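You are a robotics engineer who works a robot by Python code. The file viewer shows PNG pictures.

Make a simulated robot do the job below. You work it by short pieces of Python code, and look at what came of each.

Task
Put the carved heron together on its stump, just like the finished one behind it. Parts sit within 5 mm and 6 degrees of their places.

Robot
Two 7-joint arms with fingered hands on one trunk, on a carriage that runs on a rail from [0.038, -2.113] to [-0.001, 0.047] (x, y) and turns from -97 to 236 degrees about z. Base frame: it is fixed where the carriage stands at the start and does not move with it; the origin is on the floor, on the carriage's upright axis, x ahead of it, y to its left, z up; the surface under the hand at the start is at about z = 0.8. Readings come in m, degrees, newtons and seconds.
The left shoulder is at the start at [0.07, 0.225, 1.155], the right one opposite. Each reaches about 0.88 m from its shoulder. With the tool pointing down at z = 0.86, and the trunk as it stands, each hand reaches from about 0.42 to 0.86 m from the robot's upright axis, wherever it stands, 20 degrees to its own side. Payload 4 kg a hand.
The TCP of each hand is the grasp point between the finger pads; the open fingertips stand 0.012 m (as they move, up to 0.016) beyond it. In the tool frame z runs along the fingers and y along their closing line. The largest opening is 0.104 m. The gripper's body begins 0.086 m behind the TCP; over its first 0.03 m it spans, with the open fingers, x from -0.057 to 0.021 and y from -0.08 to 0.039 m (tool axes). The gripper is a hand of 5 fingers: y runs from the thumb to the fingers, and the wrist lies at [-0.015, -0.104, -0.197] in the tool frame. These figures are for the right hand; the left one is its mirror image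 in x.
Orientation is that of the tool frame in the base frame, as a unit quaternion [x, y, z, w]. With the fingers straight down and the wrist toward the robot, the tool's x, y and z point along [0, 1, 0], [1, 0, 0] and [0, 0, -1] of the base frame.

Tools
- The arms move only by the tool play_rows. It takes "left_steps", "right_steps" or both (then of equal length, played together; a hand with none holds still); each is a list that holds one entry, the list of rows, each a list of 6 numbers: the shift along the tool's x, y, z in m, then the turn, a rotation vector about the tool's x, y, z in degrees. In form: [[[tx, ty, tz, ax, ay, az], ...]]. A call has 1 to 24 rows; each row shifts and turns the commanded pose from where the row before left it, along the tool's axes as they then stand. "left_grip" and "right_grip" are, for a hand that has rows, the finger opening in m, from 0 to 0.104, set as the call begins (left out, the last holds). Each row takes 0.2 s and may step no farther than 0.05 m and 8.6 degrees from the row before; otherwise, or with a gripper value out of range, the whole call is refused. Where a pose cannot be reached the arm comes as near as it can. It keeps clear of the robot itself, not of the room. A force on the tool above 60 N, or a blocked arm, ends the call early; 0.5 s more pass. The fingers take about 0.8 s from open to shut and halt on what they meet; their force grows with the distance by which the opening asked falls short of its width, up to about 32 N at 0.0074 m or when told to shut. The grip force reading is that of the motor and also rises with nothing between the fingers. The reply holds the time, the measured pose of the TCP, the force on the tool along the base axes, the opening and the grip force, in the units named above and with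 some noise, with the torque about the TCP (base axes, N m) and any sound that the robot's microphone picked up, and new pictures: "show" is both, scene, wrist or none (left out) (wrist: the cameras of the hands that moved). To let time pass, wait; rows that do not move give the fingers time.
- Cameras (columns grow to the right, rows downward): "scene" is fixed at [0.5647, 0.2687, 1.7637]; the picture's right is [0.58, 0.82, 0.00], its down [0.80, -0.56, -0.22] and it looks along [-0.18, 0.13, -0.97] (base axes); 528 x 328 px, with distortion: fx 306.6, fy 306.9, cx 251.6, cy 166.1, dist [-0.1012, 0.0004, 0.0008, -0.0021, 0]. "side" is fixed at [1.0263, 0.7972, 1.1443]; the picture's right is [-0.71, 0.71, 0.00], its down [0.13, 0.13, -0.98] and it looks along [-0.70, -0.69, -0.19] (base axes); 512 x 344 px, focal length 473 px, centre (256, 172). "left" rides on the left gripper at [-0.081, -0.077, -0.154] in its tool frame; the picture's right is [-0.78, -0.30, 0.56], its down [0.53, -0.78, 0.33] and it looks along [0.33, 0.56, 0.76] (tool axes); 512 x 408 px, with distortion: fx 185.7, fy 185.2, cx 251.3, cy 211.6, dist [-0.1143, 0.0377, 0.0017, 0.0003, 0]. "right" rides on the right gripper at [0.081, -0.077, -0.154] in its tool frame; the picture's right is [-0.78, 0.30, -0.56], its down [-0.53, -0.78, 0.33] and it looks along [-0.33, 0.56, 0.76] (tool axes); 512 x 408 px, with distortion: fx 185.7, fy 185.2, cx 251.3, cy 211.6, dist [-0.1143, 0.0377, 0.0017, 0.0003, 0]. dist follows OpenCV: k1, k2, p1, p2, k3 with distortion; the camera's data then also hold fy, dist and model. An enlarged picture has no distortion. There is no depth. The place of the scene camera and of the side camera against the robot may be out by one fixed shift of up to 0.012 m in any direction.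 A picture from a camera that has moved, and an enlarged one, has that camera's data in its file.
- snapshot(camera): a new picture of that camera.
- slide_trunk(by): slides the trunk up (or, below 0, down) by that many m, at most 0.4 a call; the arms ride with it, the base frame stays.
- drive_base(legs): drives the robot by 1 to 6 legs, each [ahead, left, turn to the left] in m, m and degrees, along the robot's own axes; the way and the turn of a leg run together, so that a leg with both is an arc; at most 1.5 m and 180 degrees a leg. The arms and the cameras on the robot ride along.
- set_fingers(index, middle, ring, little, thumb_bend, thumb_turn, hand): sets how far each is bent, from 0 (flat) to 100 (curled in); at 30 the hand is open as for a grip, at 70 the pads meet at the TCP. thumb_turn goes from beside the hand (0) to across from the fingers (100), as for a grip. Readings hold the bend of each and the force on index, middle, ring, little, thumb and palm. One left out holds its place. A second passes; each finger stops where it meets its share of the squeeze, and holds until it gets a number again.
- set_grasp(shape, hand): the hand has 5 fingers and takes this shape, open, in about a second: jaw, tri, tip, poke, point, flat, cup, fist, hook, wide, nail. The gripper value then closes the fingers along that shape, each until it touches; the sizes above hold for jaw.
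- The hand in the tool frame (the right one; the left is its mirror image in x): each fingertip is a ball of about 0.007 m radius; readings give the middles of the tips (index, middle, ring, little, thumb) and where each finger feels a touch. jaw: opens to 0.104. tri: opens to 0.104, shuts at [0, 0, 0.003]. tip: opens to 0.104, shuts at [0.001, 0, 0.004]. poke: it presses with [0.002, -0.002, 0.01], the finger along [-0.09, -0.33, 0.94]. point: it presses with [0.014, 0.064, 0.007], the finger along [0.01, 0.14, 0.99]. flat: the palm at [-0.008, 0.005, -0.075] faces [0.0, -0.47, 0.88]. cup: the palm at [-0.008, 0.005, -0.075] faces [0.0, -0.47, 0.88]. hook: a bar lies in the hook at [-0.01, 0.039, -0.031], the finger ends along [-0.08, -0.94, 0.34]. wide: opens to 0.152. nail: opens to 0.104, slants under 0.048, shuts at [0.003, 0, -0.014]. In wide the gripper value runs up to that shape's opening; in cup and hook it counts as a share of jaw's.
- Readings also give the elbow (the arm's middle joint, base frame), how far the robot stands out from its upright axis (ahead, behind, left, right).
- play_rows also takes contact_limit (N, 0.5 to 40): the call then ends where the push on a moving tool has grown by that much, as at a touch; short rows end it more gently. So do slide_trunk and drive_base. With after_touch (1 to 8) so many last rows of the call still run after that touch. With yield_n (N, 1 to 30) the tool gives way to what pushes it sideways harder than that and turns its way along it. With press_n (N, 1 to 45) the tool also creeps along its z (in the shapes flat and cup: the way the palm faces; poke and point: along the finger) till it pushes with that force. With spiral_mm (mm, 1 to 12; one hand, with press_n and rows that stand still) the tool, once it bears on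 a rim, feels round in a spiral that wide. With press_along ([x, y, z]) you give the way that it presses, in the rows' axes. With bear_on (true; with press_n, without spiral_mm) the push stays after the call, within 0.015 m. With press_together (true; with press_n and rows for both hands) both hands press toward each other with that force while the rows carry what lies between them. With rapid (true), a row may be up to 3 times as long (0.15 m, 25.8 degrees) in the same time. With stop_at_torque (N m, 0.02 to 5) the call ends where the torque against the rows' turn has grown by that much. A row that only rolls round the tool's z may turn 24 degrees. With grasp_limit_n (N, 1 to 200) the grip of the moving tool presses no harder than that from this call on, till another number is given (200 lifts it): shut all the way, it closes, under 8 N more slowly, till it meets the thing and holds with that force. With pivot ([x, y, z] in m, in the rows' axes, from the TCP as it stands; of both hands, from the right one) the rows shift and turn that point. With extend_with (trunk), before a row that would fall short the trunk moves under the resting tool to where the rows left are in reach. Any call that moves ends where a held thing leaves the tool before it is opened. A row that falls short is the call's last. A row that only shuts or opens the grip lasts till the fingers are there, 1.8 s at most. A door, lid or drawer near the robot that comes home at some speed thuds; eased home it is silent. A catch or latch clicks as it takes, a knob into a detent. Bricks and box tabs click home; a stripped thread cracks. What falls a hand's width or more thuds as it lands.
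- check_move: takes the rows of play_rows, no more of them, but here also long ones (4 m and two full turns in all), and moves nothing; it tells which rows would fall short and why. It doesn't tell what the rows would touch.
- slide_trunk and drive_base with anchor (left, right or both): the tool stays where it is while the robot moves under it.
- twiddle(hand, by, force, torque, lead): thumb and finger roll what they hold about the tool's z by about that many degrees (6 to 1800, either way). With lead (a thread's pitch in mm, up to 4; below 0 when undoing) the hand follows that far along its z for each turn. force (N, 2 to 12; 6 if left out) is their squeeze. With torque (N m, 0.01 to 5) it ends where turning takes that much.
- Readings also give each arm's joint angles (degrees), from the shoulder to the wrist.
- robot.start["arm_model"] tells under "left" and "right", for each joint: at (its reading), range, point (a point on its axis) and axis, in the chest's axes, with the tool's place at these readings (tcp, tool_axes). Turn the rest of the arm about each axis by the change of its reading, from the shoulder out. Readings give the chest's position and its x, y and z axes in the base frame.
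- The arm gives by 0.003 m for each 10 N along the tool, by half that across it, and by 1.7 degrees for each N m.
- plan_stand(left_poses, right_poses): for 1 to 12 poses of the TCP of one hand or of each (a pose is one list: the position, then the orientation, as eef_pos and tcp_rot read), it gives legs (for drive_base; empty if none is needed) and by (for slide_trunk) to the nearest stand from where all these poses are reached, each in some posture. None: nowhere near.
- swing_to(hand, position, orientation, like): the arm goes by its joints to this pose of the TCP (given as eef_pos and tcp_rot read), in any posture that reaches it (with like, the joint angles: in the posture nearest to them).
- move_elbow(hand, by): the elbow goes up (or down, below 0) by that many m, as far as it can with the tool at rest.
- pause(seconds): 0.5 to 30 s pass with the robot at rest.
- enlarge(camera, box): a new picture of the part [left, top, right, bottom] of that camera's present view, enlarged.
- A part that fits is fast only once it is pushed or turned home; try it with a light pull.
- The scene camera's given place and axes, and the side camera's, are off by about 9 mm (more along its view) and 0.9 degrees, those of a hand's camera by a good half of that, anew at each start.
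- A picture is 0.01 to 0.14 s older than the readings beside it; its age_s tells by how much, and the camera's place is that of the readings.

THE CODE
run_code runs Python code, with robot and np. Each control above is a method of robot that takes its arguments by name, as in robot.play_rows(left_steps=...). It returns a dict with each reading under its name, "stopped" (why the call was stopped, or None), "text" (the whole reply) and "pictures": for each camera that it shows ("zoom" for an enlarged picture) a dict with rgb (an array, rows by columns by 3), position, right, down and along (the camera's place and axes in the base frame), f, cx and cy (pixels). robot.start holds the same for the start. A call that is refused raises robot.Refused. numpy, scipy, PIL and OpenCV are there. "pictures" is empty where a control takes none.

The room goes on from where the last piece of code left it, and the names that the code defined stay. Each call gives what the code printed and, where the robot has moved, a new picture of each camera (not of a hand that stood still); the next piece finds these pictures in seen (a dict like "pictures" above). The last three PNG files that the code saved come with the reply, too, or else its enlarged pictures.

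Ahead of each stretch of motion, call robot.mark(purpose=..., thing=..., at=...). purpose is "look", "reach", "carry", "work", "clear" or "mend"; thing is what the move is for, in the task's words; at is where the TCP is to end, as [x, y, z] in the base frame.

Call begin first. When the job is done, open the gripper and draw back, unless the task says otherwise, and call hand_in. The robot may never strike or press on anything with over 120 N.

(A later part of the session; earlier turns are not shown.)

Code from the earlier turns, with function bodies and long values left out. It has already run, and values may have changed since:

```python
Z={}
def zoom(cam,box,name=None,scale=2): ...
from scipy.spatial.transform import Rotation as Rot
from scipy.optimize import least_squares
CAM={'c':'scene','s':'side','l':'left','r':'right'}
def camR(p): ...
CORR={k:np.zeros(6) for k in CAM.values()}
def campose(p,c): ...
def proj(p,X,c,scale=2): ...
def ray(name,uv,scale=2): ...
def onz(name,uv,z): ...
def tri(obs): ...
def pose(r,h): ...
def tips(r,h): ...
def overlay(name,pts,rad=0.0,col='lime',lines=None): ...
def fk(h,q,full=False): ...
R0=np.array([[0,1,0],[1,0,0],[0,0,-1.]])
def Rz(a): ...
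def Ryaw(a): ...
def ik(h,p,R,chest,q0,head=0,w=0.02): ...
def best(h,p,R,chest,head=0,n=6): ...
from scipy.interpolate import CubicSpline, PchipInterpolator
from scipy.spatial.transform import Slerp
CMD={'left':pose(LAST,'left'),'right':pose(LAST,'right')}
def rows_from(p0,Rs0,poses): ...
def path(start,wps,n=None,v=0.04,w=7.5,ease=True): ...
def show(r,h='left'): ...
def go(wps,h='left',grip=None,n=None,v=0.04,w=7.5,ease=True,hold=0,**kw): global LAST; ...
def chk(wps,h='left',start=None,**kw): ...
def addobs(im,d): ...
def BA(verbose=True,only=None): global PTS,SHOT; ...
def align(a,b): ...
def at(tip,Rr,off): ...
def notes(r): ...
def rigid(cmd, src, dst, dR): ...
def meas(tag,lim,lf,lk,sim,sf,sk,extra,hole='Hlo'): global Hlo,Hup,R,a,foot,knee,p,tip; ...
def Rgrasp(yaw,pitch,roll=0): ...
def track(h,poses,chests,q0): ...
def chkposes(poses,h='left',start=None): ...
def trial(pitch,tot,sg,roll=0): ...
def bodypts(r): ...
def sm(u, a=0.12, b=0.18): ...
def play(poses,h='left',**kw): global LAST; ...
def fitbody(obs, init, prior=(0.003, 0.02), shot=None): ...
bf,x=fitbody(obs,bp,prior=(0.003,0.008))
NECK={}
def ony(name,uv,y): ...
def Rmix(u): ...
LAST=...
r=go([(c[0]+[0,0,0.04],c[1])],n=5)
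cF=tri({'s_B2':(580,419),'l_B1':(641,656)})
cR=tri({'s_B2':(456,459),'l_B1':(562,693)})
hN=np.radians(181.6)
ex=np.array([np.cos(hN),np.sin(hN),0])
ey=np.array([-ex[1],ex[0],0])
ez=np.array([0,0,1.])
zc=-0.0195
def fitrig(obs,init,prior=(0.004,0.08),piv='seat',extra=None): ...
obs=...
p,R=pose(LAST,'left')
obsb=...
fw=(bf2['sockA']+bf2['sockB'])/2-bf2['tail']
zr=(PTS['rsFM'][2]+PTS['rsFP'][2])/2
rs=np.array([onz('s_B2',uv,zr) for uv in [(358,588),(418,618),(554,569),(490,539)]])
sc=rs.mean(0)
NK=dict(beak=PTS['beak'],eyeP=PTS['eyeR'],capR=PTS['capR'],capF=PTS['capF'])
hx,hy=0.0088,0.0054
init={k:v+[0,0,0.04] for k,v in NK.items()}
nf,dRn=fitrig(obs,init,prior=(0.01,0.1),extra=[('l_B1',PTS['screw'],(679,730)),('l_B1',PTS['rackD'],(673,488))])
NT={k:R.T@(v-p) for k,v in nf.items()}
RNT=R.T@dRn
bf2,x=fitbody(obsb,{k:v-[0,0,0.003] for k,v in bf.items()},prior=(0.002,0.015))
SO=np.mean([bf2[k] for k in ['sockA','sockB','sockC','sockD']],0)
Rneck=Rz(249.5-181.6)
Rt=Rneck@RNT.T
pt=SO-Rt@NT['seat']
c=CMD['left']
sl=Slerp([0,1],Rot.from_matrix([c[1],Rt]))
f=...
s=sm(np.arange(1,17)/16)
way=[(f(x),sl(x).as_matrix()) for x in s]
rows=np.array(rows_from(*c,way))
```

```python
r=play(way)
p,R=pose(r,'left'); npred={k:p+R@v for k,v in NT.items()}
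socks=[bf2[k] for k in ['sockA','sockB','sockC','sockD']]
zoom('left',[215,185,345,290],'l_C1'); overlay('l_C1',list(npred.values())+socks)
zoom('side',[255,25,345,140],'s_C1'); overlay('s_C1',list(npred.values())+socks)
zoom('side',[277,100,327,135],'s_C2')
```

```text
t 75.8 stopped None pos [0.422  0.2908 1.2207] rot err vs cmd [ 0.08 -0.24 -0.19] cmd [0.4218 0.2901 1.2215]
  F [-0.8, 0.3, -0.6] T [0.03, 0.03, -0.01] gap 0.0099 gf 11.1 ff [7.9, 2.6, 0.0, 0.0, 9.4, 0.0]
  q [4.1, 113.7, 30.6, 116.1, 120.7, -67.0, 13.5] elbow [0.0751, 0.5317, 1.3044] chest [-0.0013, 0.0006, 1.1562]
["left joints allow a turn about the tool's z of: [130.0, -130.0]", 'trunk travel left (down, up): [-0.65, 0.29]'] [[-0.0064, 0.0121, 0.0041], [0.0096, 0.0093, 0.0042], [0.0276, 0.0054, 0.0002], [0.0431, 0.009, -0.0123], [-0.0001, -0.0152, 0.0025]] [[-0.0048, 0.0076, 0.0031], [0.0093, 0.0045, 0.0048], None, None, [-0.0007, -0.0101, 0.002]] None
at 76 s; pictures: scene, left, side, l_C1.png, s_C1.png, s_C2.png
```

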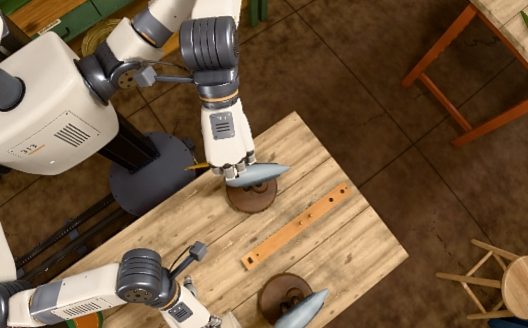

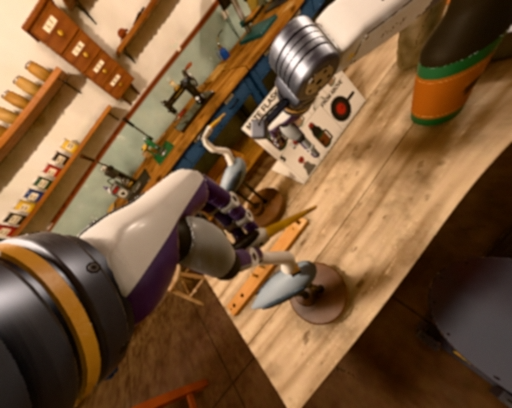

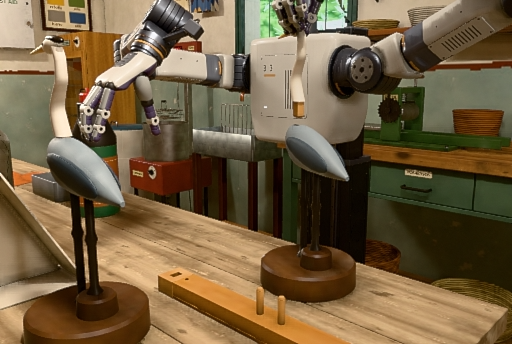

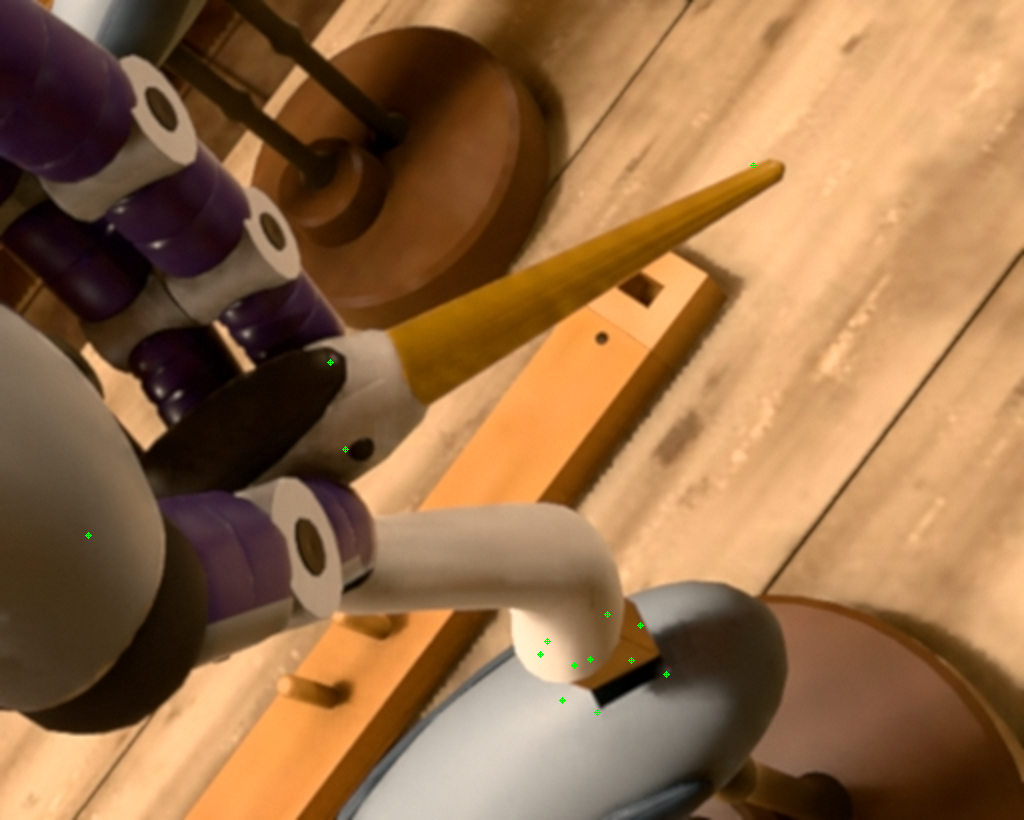

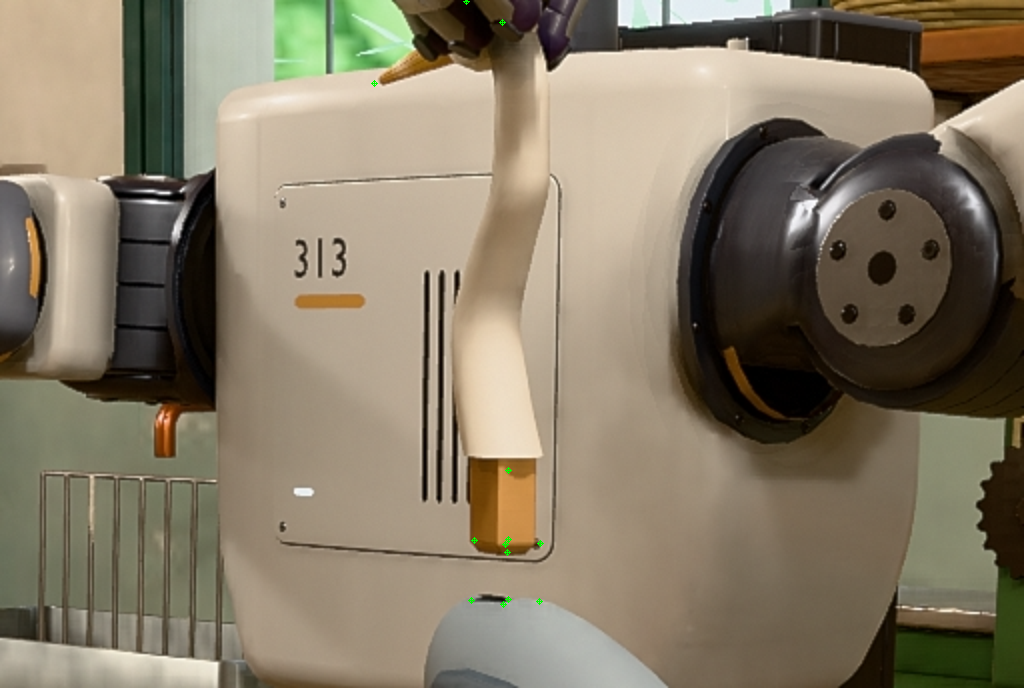

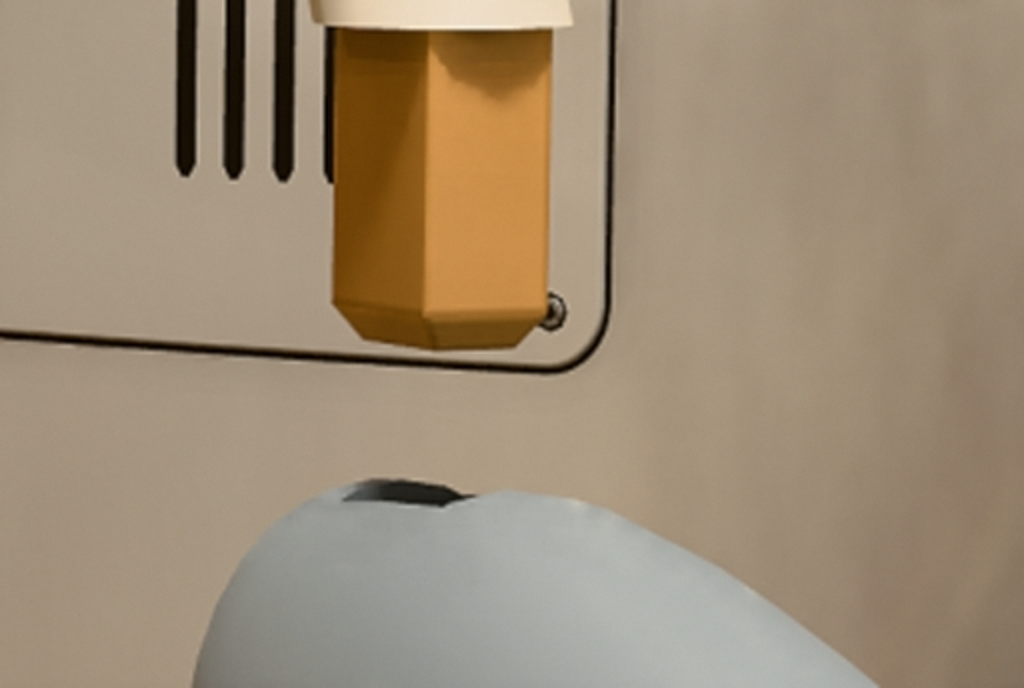

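```python
zoom('left',[272,245,322,290],'l_C2')
zoom('scene',[175,145,295,200],'c_C1'); overlay('c_C1',[npred['beak'],bf2['tail']])
zoom('side',[270,15,320,50],'s_C3')
```

```text
at 76 s; pictures: l_C2.png, c_C1.png, s_C3.png
```

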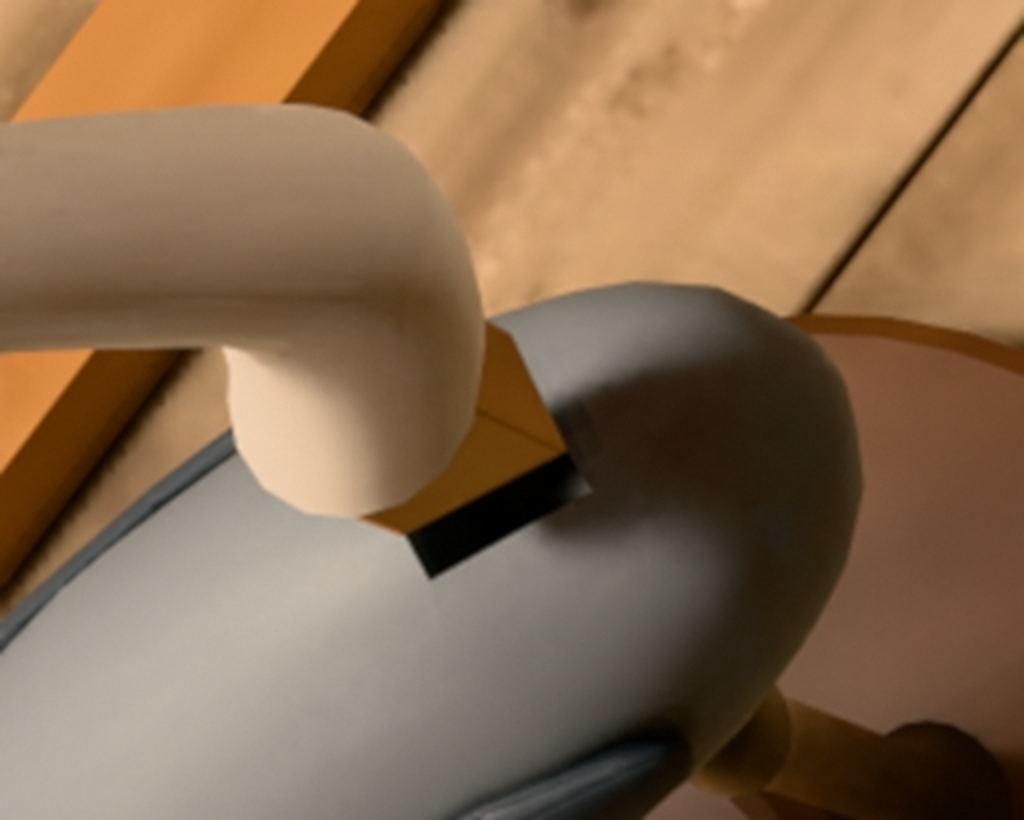

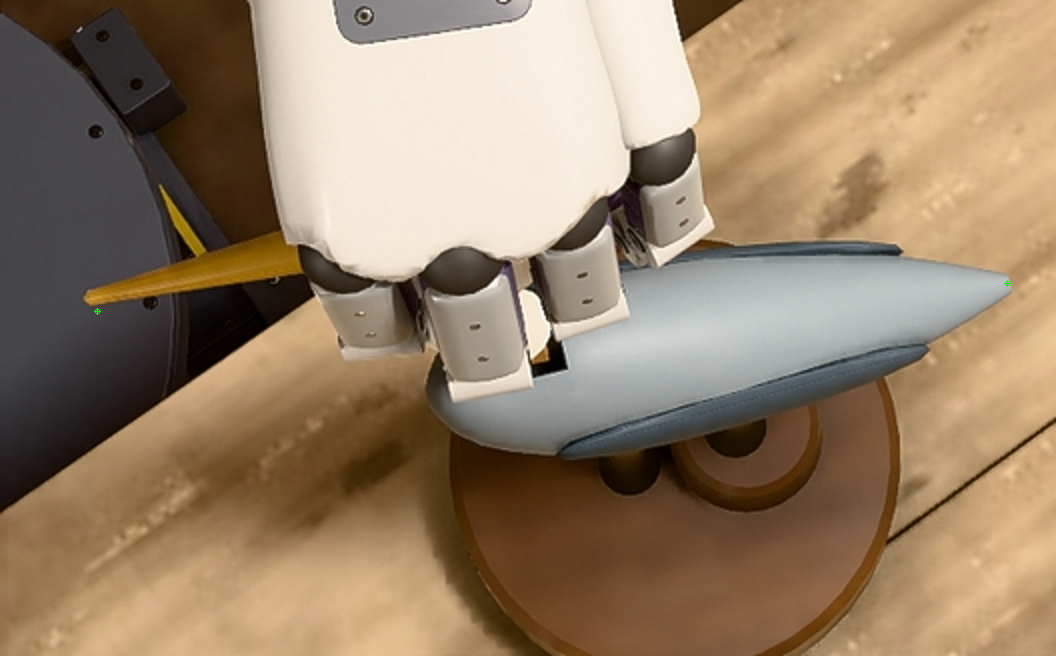

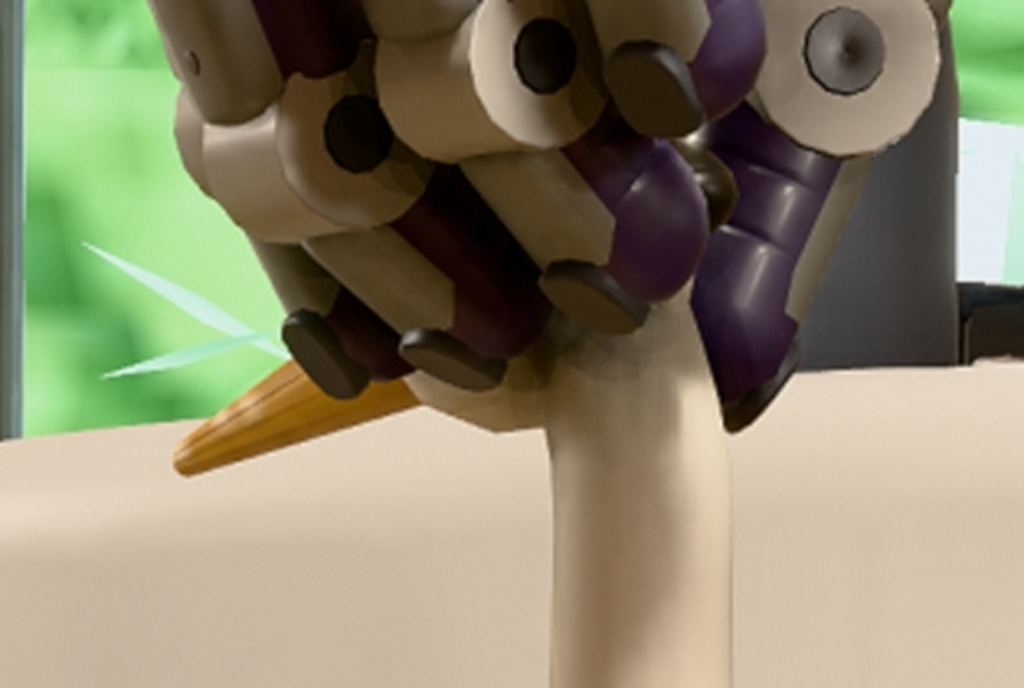

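```python
def joint(obsN,obsB,nin,bin_,extra):
    cN=nin['seat']; cB=np.mean([bin_[k] for k in ['sockA','sockB','sockC','sockD']],0)
    PN=lambda x,k: cN+x[:3]+Rot.from_rotvec(x[3:6]).as_matrix()@(nin[k]-cN)
    PB=lambda x,k: cB+x[6:9]+Rot.from_rotvec(x[9:12]).as_matrix()@(bin_[k]-cB)
    def wgt(im): return 1/max(2.0,Z[im]['f']/1500*1.5)
    def res(x):
        cc=lambda im: CORR[CAM[im[0]]]+(x[12:18] if im[0]=='l' else 0)
        o=[(proj(Z[im],PN(x,k),cc(im))-np.array(uv))*wgt(im) for (im,k),uv in obsN.items()]
        o+=[(proj(Z[im],PB(x,k),cc(im))-np.array(uv))*wgt(im) for (im,k),uv in obsB.items()]
        o+=[(proj(Z[im],X,cc(im))-np.array(uv))*wgt(im) for (im,X,uv) in extra]
        return np.concatenate(o+[x[:3]/0.005,x[3:6]/0.06,x[6:9]/0.002,x[9:12]/0.01,x[12:15]/0.001,x[15:18]/0.003])
    s_=least_squares(res,np.zeros(18),x_scale=0.01,loss='soft_l1',f_scale=2); x=s_.x
    print('neck',x[:3]*1000,np.degrees(x[3:6]),'body',x[6:9]*1000,np.degrees(x[9:12]),'shot',x[12:15]*1000,np.degrees(x[15:]),'\nres',np.round(res(x)[:-18],1))
    return {k:PN(x,k) for k in nin},{k:PB(x,k) for k in bin_},Rot.from_rotvec(x[3:6]).as_matrix()
obsN={('l_C2','tFM'):(511,332),('s_C2','tFM'):(332,302),('l_C2','tFP'):(568,452),('l_C2','tRP'):(406,534),('s_C2','tRP'):(549,309),('s_C2','tRM'):(424,316),('c_C1','tRM'):(549,359),
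 ('l_C1','beak'):(780,168),('s_C3','beak'):(183,465),('c_C1','beak'):(87,297),('l_C1','eyeP'):(361,450)}
obsB={('l_C2','sockB'):(592,491),('l_C2','sockC'):(431,579),('s_C2','sockD'):(443,507),('c_C1','sockD'):(568,369),('s_C2','sockA'):(343,500),('c_C1','tail'):(1008,284)}
obsB.update(obsb)
n2,b2,dRn2=joint(obsN,obsB,npred,bf2,[('l_C1',PTS['screw'],(601,338)),('l_C1',PTS['rsFP'],(663,287))])
SO=np.mean([b2[k] for k in ['sockA','sockB','sockC','sockD']],0); fw=(b2['sockA']+b2['sockB'])/2-b2['tail']; hB=np.degrees(np.arctan2(fw[1],fw[0]))%360
Rn_now=dRn2@R@RNT
print('socket',SO,hB,'tip',n2['tip'],'off',n2['tip']-SO)
dR=Rz(hB-181.6)@Rn_now.T; print('needed turn',np.degrees(Rot.from_matrix(dR).as_rotvec()))
```

```text
neck [-2.5172 -3.9877 -0.6589] [-1.2848  0.6148 -1.7675] body [0.0964 0.0853 0.2322] [-0.0098  0.18   -0.1103] shot [ 0.1065 -0.1922  0.2596] [-0.1847 -0.1702  0.0492] 
res [ 1.1  2.7  0.5 -0.1 -0.8 -3.3 -0.9  0.2 -1.2  1.6  1.1  0.9 -0.4 -0.2  0.4 -0.4  0.2 -2.  -0.8  0.4 -0.1  0.3 -0.3 -0.   0.9 -0.2  0.4  0.4  0.1 -0.3 -0.5
 -0.7 -0.  -0.1  0.4 -0.4  0.6  0.1  0.   0.5  0.1 -0.4 -0.2 -0.2  1.8 -1.  -5.8  9.7]
socket [0.4265 0.3025 1.0631] 249.61332335385117 tip [0.4245 0.2988 1.0759] off [-0.0021 -0.0037  0.0128]
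needed turn [ 1.2106 -0.3729  2.0685]
at 76 s; pictures: none, as the robot has not moved
```

```python
n2,b2,dRn2=joint(obsN,obsB,npred,bf2,[('l_C1',PTS['screw'],(601,338))])
SO=np.mean([b2[k] for k in ['sockA','sockB','sockC','sockD']],0)
Rn_now=dRn2@R@RNT; dR=Rz(hB-181.6)@Rn_now.T; print(n2['tip']-SO,np.degrees(Rot.from_matrix(dR).as_rotvec()))
goal=SO+[0,0,0.004]
w1=rigid(CMD['left'],n2['tip'],goal,dR)
n3={k:goal+dR@(v-n2['tip']) for k,v in n2.items()}; Rn3=dR@Rn_now
r=go([w1],n=2,hold=1); notes(r)
zoom('left',[215,185,345,290],'l_D1'); zoom('scene',[175,145,295,200],'c_D1'); zoom('side',[270,15,320,50],'s_D3')
zoom('left',[272,245,322,290],'l_D2'); zoom('side',[277,100,327,135],'s_D2')
overlay('l_D2',list(n3.values())+[b2[k] for k in ['sockA','sockB','sockC','sockD']]); overlay('s_D2',list(n3.values())+[b2[k] for k in ['sockA','sockB','sockC','sockD']]); overlay('c_D1',[n3['beak'],n3['tRM']])
```

```text
neck [-2.5397 -4.0535 -0.6757] [-1.3467  0.6728 -1.8429] body [0.0778 0.0197 0.1864] [-0.0014  0.1477 -0.087 ] shot [-0.5179  0.1716 -0.0489] [-0.0745 -0.0303  0.0914] 
res [ 1.   2.8  0.4 -0.1 -0.9 -3.3 -0.8  0.3 -1.3  1.6  0.9  0.9 -0.6 -0.1  0.1 -0.4  0.4 -2.2 -0.7  0.2  0.3  0.1 -0.5  0.1  0.8  0.1  0.3  0.5 -0.  -0.2 -0.6
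 -0.6 -0.1 -0.1  0.2 -0.3  0.5  0.2 -0.2  0.6 -0.  -0.3 -0.2 -0.2  0.7 -0.2]
[-0.0021 -0.0037  0.0129] [ 1.2727 -0.4307  2.1438]
t 76.8 stopped None pos [0.423  0.2914 1.2129] rot err vs cmd [ 0.02 -0.02  0.02] cmd [0.4232 0.2905 1.2124]
  F [0.0, -0.2, -0.6] T [0.01, -0.03, 0.03] gap 0.0098 gf 11.0 ff [7.8, 2.4, 0.1, 0.0, 9.5, 0.0]
  q [4.8, 114.3, 29.4, 118.0, 118.0, -66.3, 16.9] elbow [0.0739, 0.5312, 1.3068] chest [-0.0011, 0.0006, 1.1562]
["left joints allow a turn about the tool's z of: [140.0, -130.0]", 'trunk travel left (down, up): [-0.65, 0.29]'] [[-0.0064, 0.0121, 0.0041], [0.0096, 0.0093, 0.0042], [0.0276, 0.0054, 0.0002], [0.0431, 0.009, -0.0123], [-0.0001, -0.0152, 0.0025]] [[-0.0056, 0.0083, 0.003], [0.0087, 0.005, 0.004], None, None, [-0.0014, -0.0103, 0.002]] None
at 77 s; pictures: scene, left, side, l_D2.png, s_D2.png, c_D1.png
```

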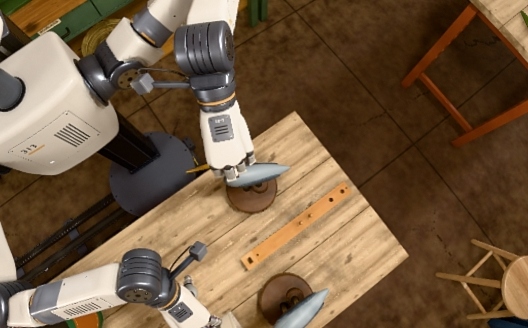

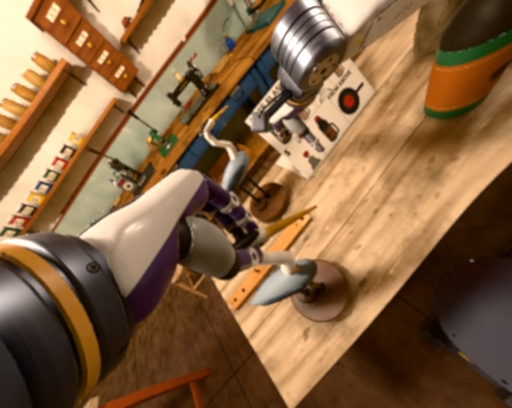

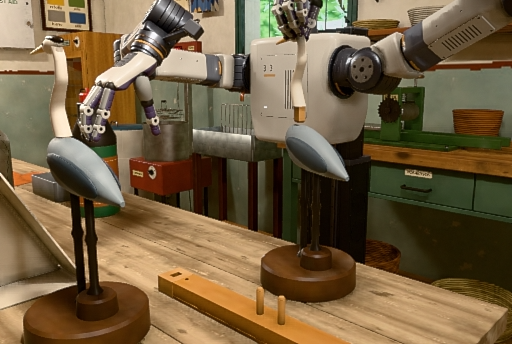

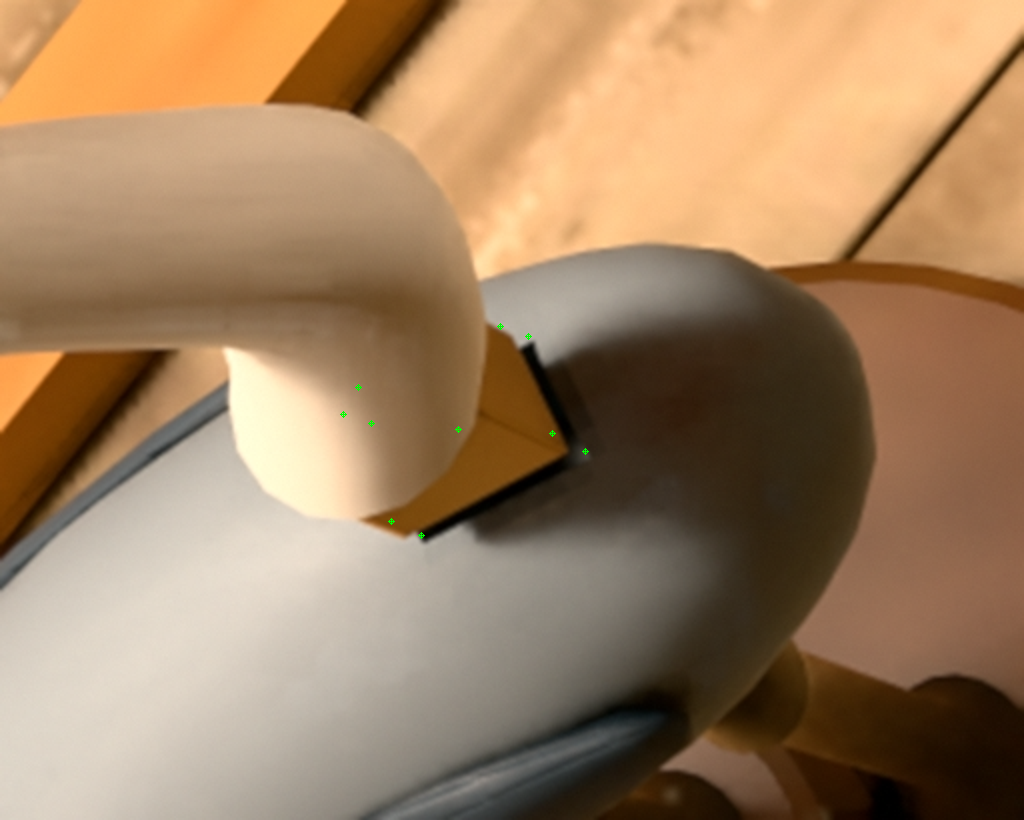

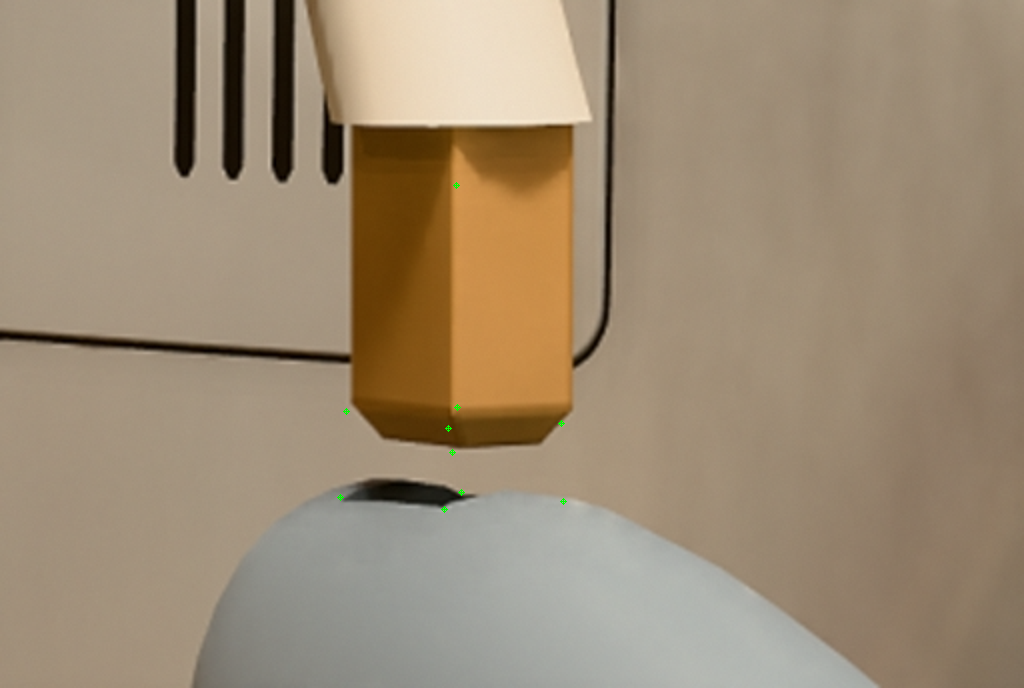

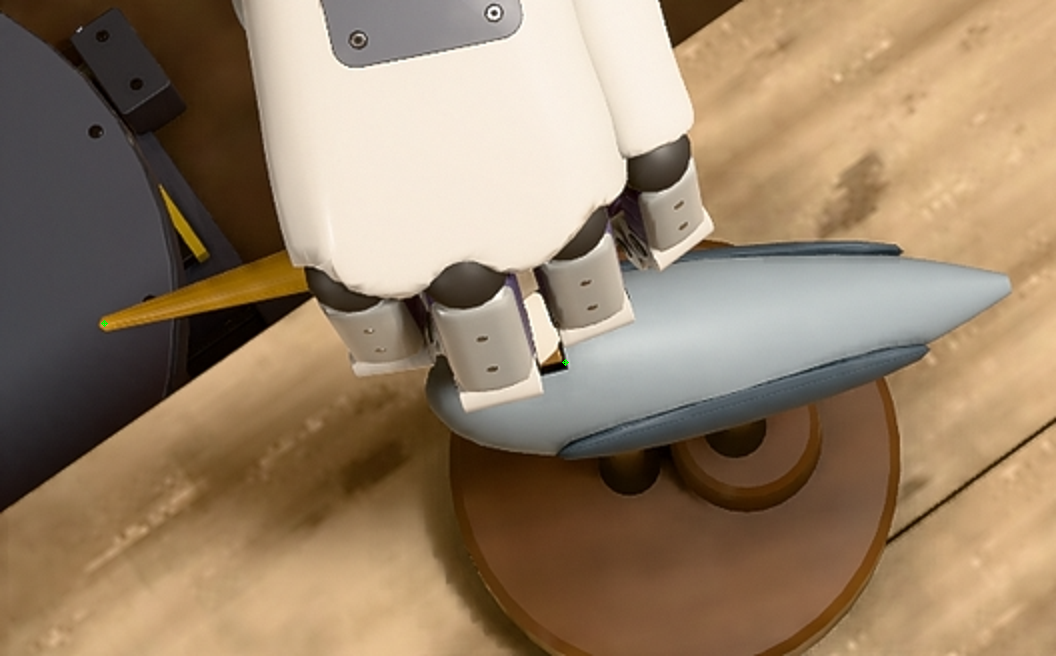

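```python
c=CMD['left']; d=np.array([0.0007,-0.0001,0])
r=go([(c[0]+d-[0,0,0.003],c[1]),(c[0]+d-[0,0,0.031],c[1])],n=9,ease=False,contact_limit=4); notes(r)
zoom('left',[272,245,322,290],'l_E2'); zoom('side',[277,100,327,135],'s_E2'); zoom('side',[255,25,375,190],'s_E1')
```

```text
t 78.4 stopped stopped in row 6 (left hand): the force on the tool changed by as much as was asked; the commanded pose now lies on the row's line, as far along as the tool got pos [0.4236 0.2903 1.2035] rot err vs cmd [0. 0. 0.] cmd [0.4236 0.2903 1.2035]
  F [0.1, 0.2, -0.6] T [-0.04, -0.04, 0.02] gap 0.0077 gf 10.6 ff [0.3, 0.2, 0.0, 0.1, 0.3, 0.0]
  q [4.7, 113.4, 28.5, 119.2, 116.6, -65.4, 17.5] elbow [0.0734, 0.5311, 1.3018] chest [-0.0014, 0.0002, 1.1561]
["left joints allow a turn about the tool's z of: [150.0, -140.0]", 'trunk travel left (down, up): [-0.651, 0.289]', "stopped in row 6 (left hand): the force on the tool changed by as much as was asked; the commanded pose now lies on the row's line, as far along as the tool got"] [[-0.006, 0.0055, 0.0032], [0.0099, 0.0059, 0.0018], [0.0276, 0.0054, 0.0002], [0.0439, 0.007, -0.0112], [-0.0015, -0.0037, 0.0001]] [[-0.0079, 0.0112, -0.0176], None, None, None, None] None
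at 78 s; pictures: scene, left, side, l_E2.png, s_E2.png, s_E1.png
```

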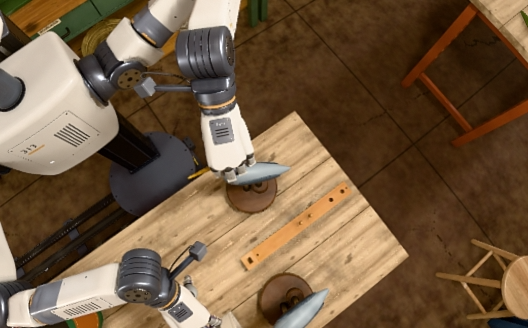

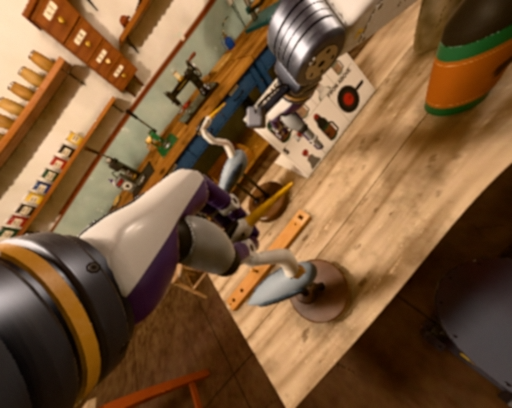

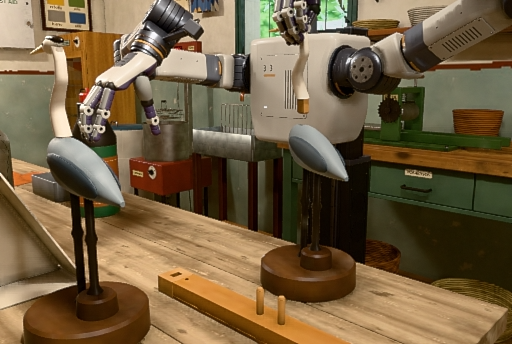

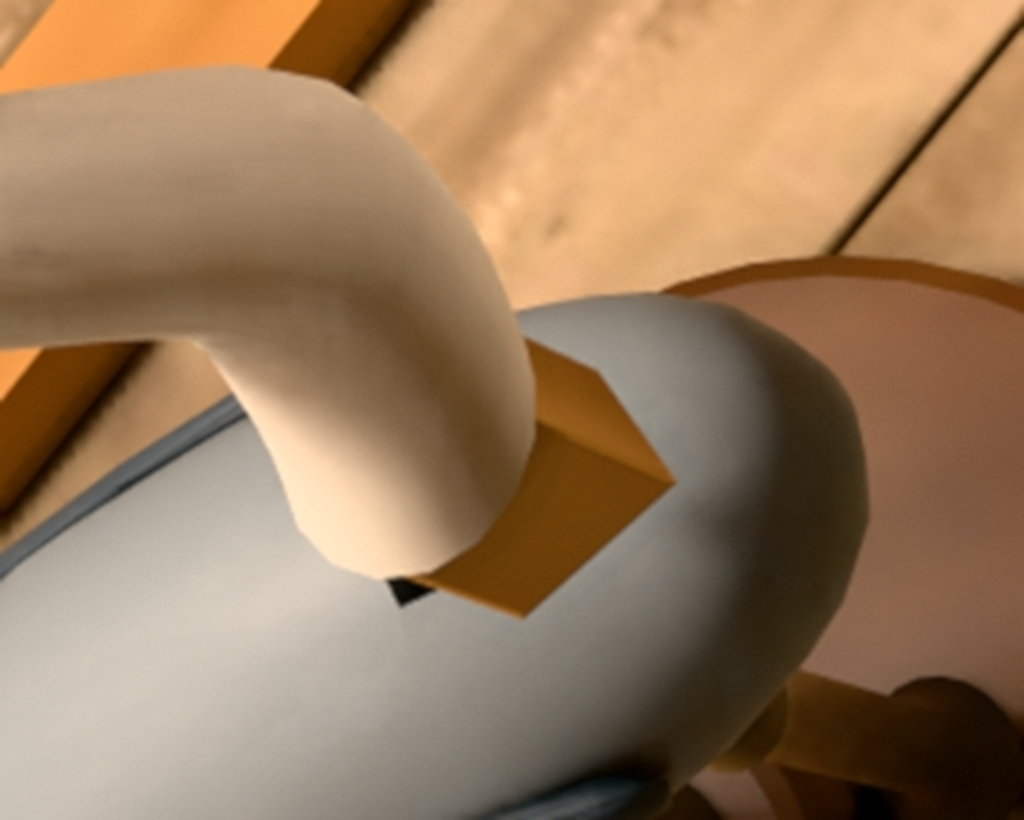

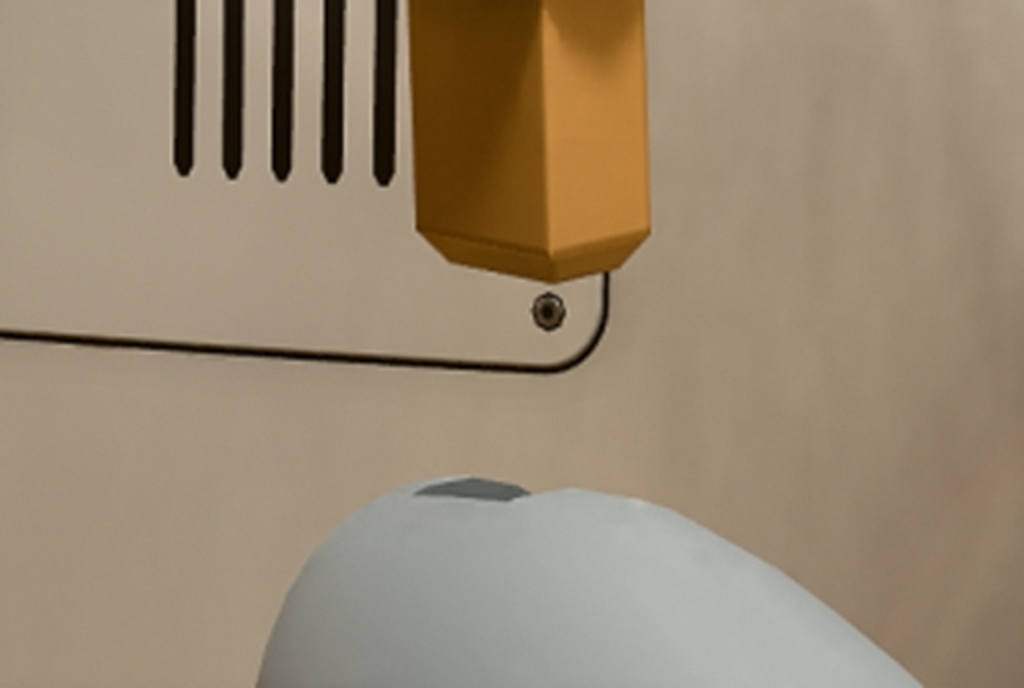

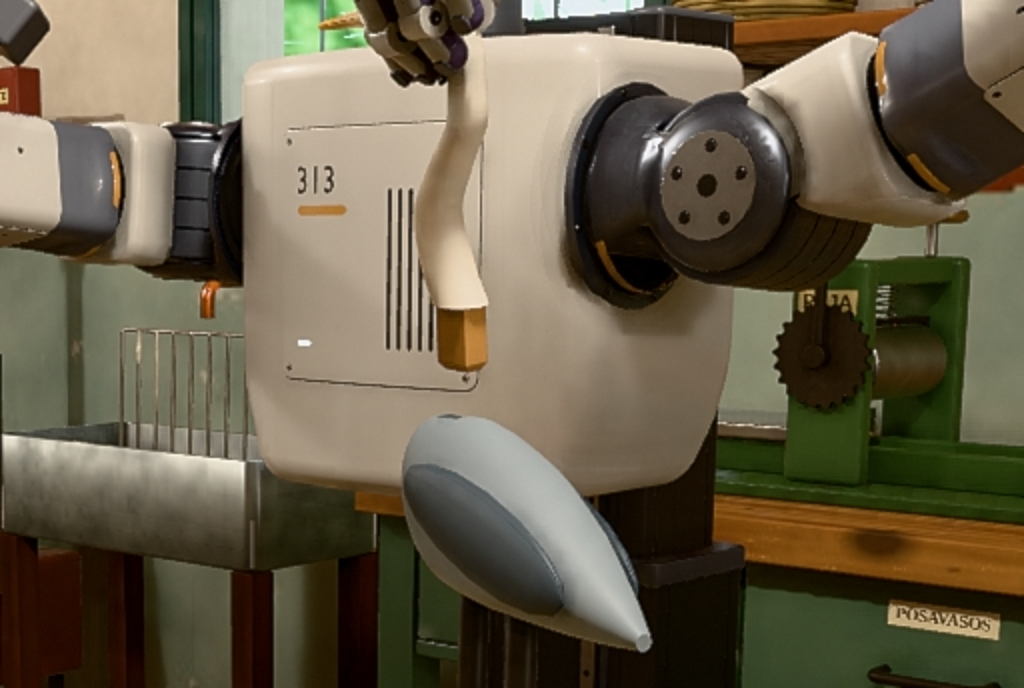

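```python
print(LAST['text'][:900])
zoom('side',[265,115,365,195],'s_F0')
zoom('left',[190,160,340,300],'l_F1')
zoom('side',[262,0,332,52],'s_F3')
```

```text
time: 78.4
left_eef_pos: [0.4236, 0.2903, 1.2035]
left_tcp_rot: [0.833, 0.552, 0.015, 0.028]
left_wrist_force: [0.1, 0.2, -0.6]
left_torque: [-0.04, -0.04, 0.02]
left_finger_gap: 0.0077
left_finger_force: 10.6
left_shape: jaw
left_bend: [71.0, 71.0, 71.0, 71.0, 67.0, 100.0]
left_finger forces: [0.3, 0.2, 0.0, 0.1, 0.3, 0.0]
left_fingertips: [[-0.006, 0.0055, 0.0032], [0.0099, 0.0059, 0.0018], [0.0276, 0.0054, 0.0002], [0.0439, 0.007, -0.0112], [-0.0015, -0.0037, 0.0001]]
left_touch: [[-0.0079, 0.0112, -0.0176], -, -, -, -]
left_joint angles: [4.7, 113.4, 28.5, 119.2, 116.6, -65.4, 17.5]
left_elbow: [0.0734, 0.5311, 1.3018]
right_eef_pos: [0.62, 0.0791, 1.0489]
right_tcp_rot: [0.708, 0.707, -0.001, 0.001]
right_wrist_force: [-0.4, 0.1, -0.5]
right_torque: [-0.04, 0.01, 0.02]
right_finger_gap: 0.1039
right_finger_force: 0.1
right_shape: jaw
right_bend: [30.0, 30.0, 30.0, 30.0, 30.0, 97.0]
at 78 s; pictures: s_F0.png, l_F1.png, s_F3.png
```

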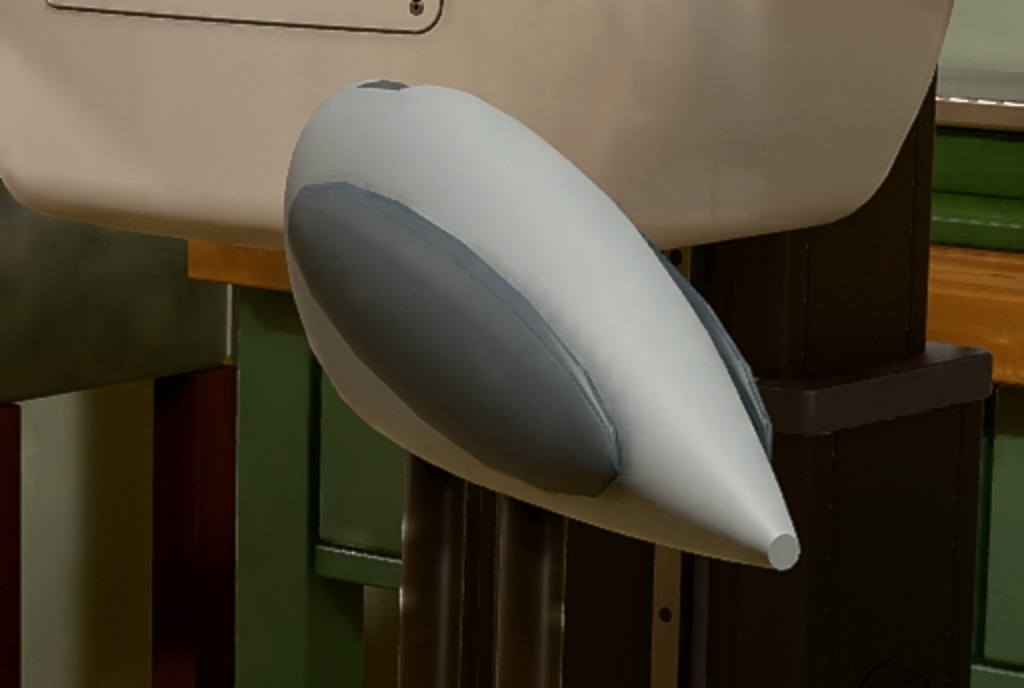

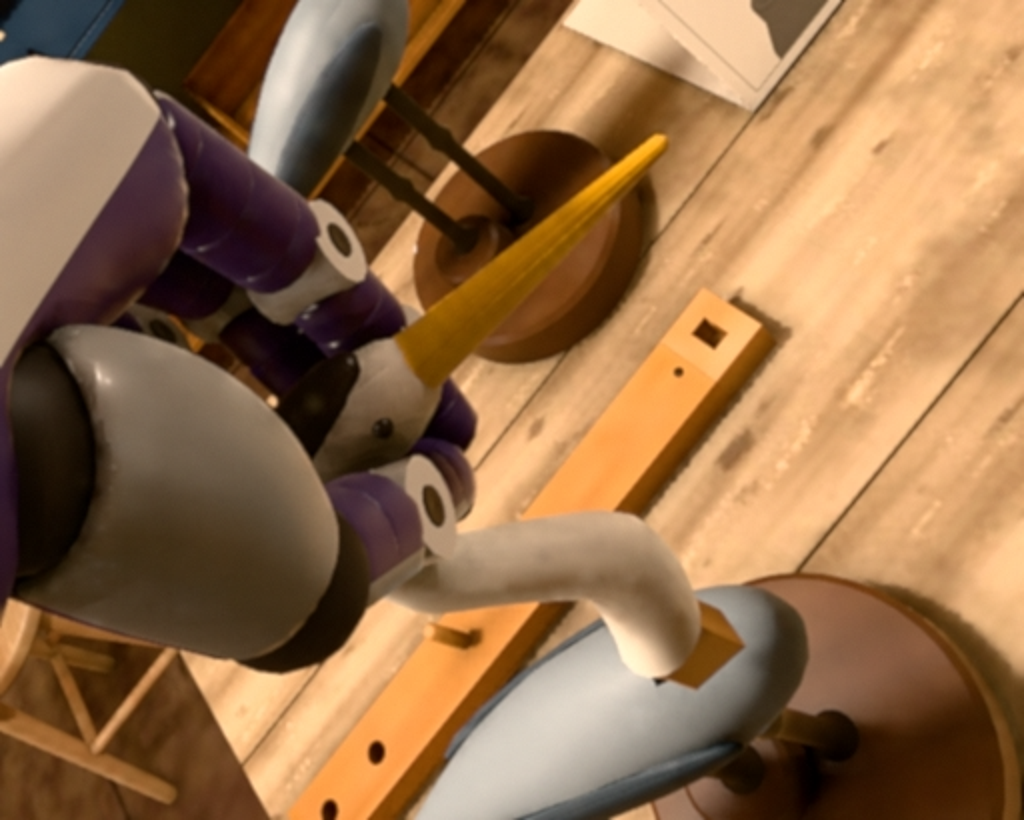

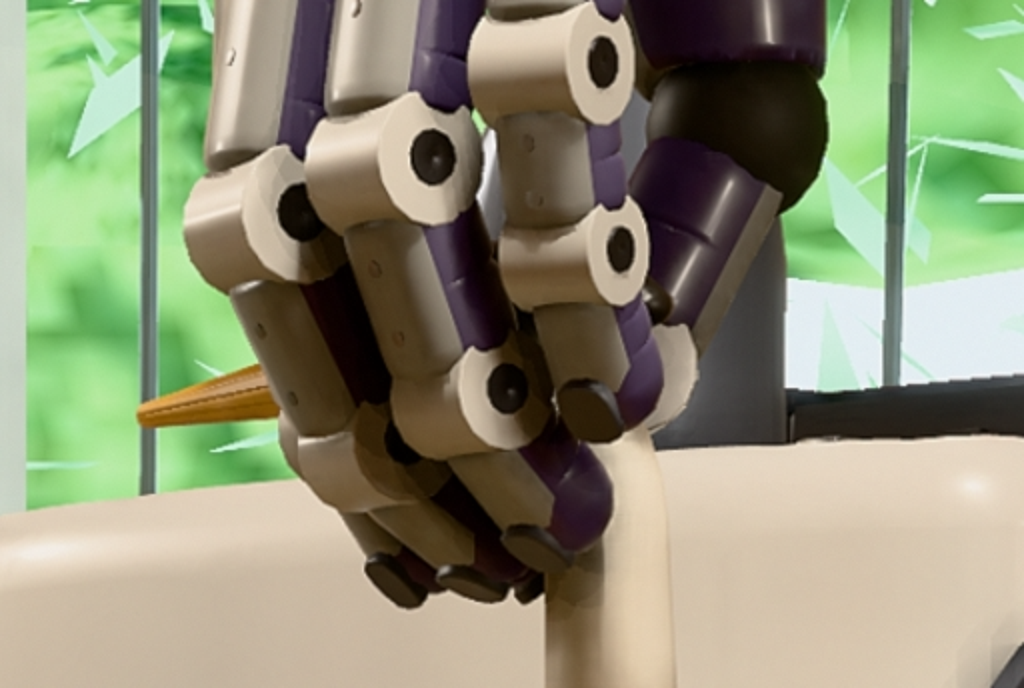

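```python
zoom('scene',[175,145,295,215],'c_F1')
zoom('side',[280,165,355,265],'s_F4')
zoom('left',[270,245,360,325],'l_F4')
```

```text
at 78 s; pictures: c_F1.png, s_F4.png, l_F4.png
```

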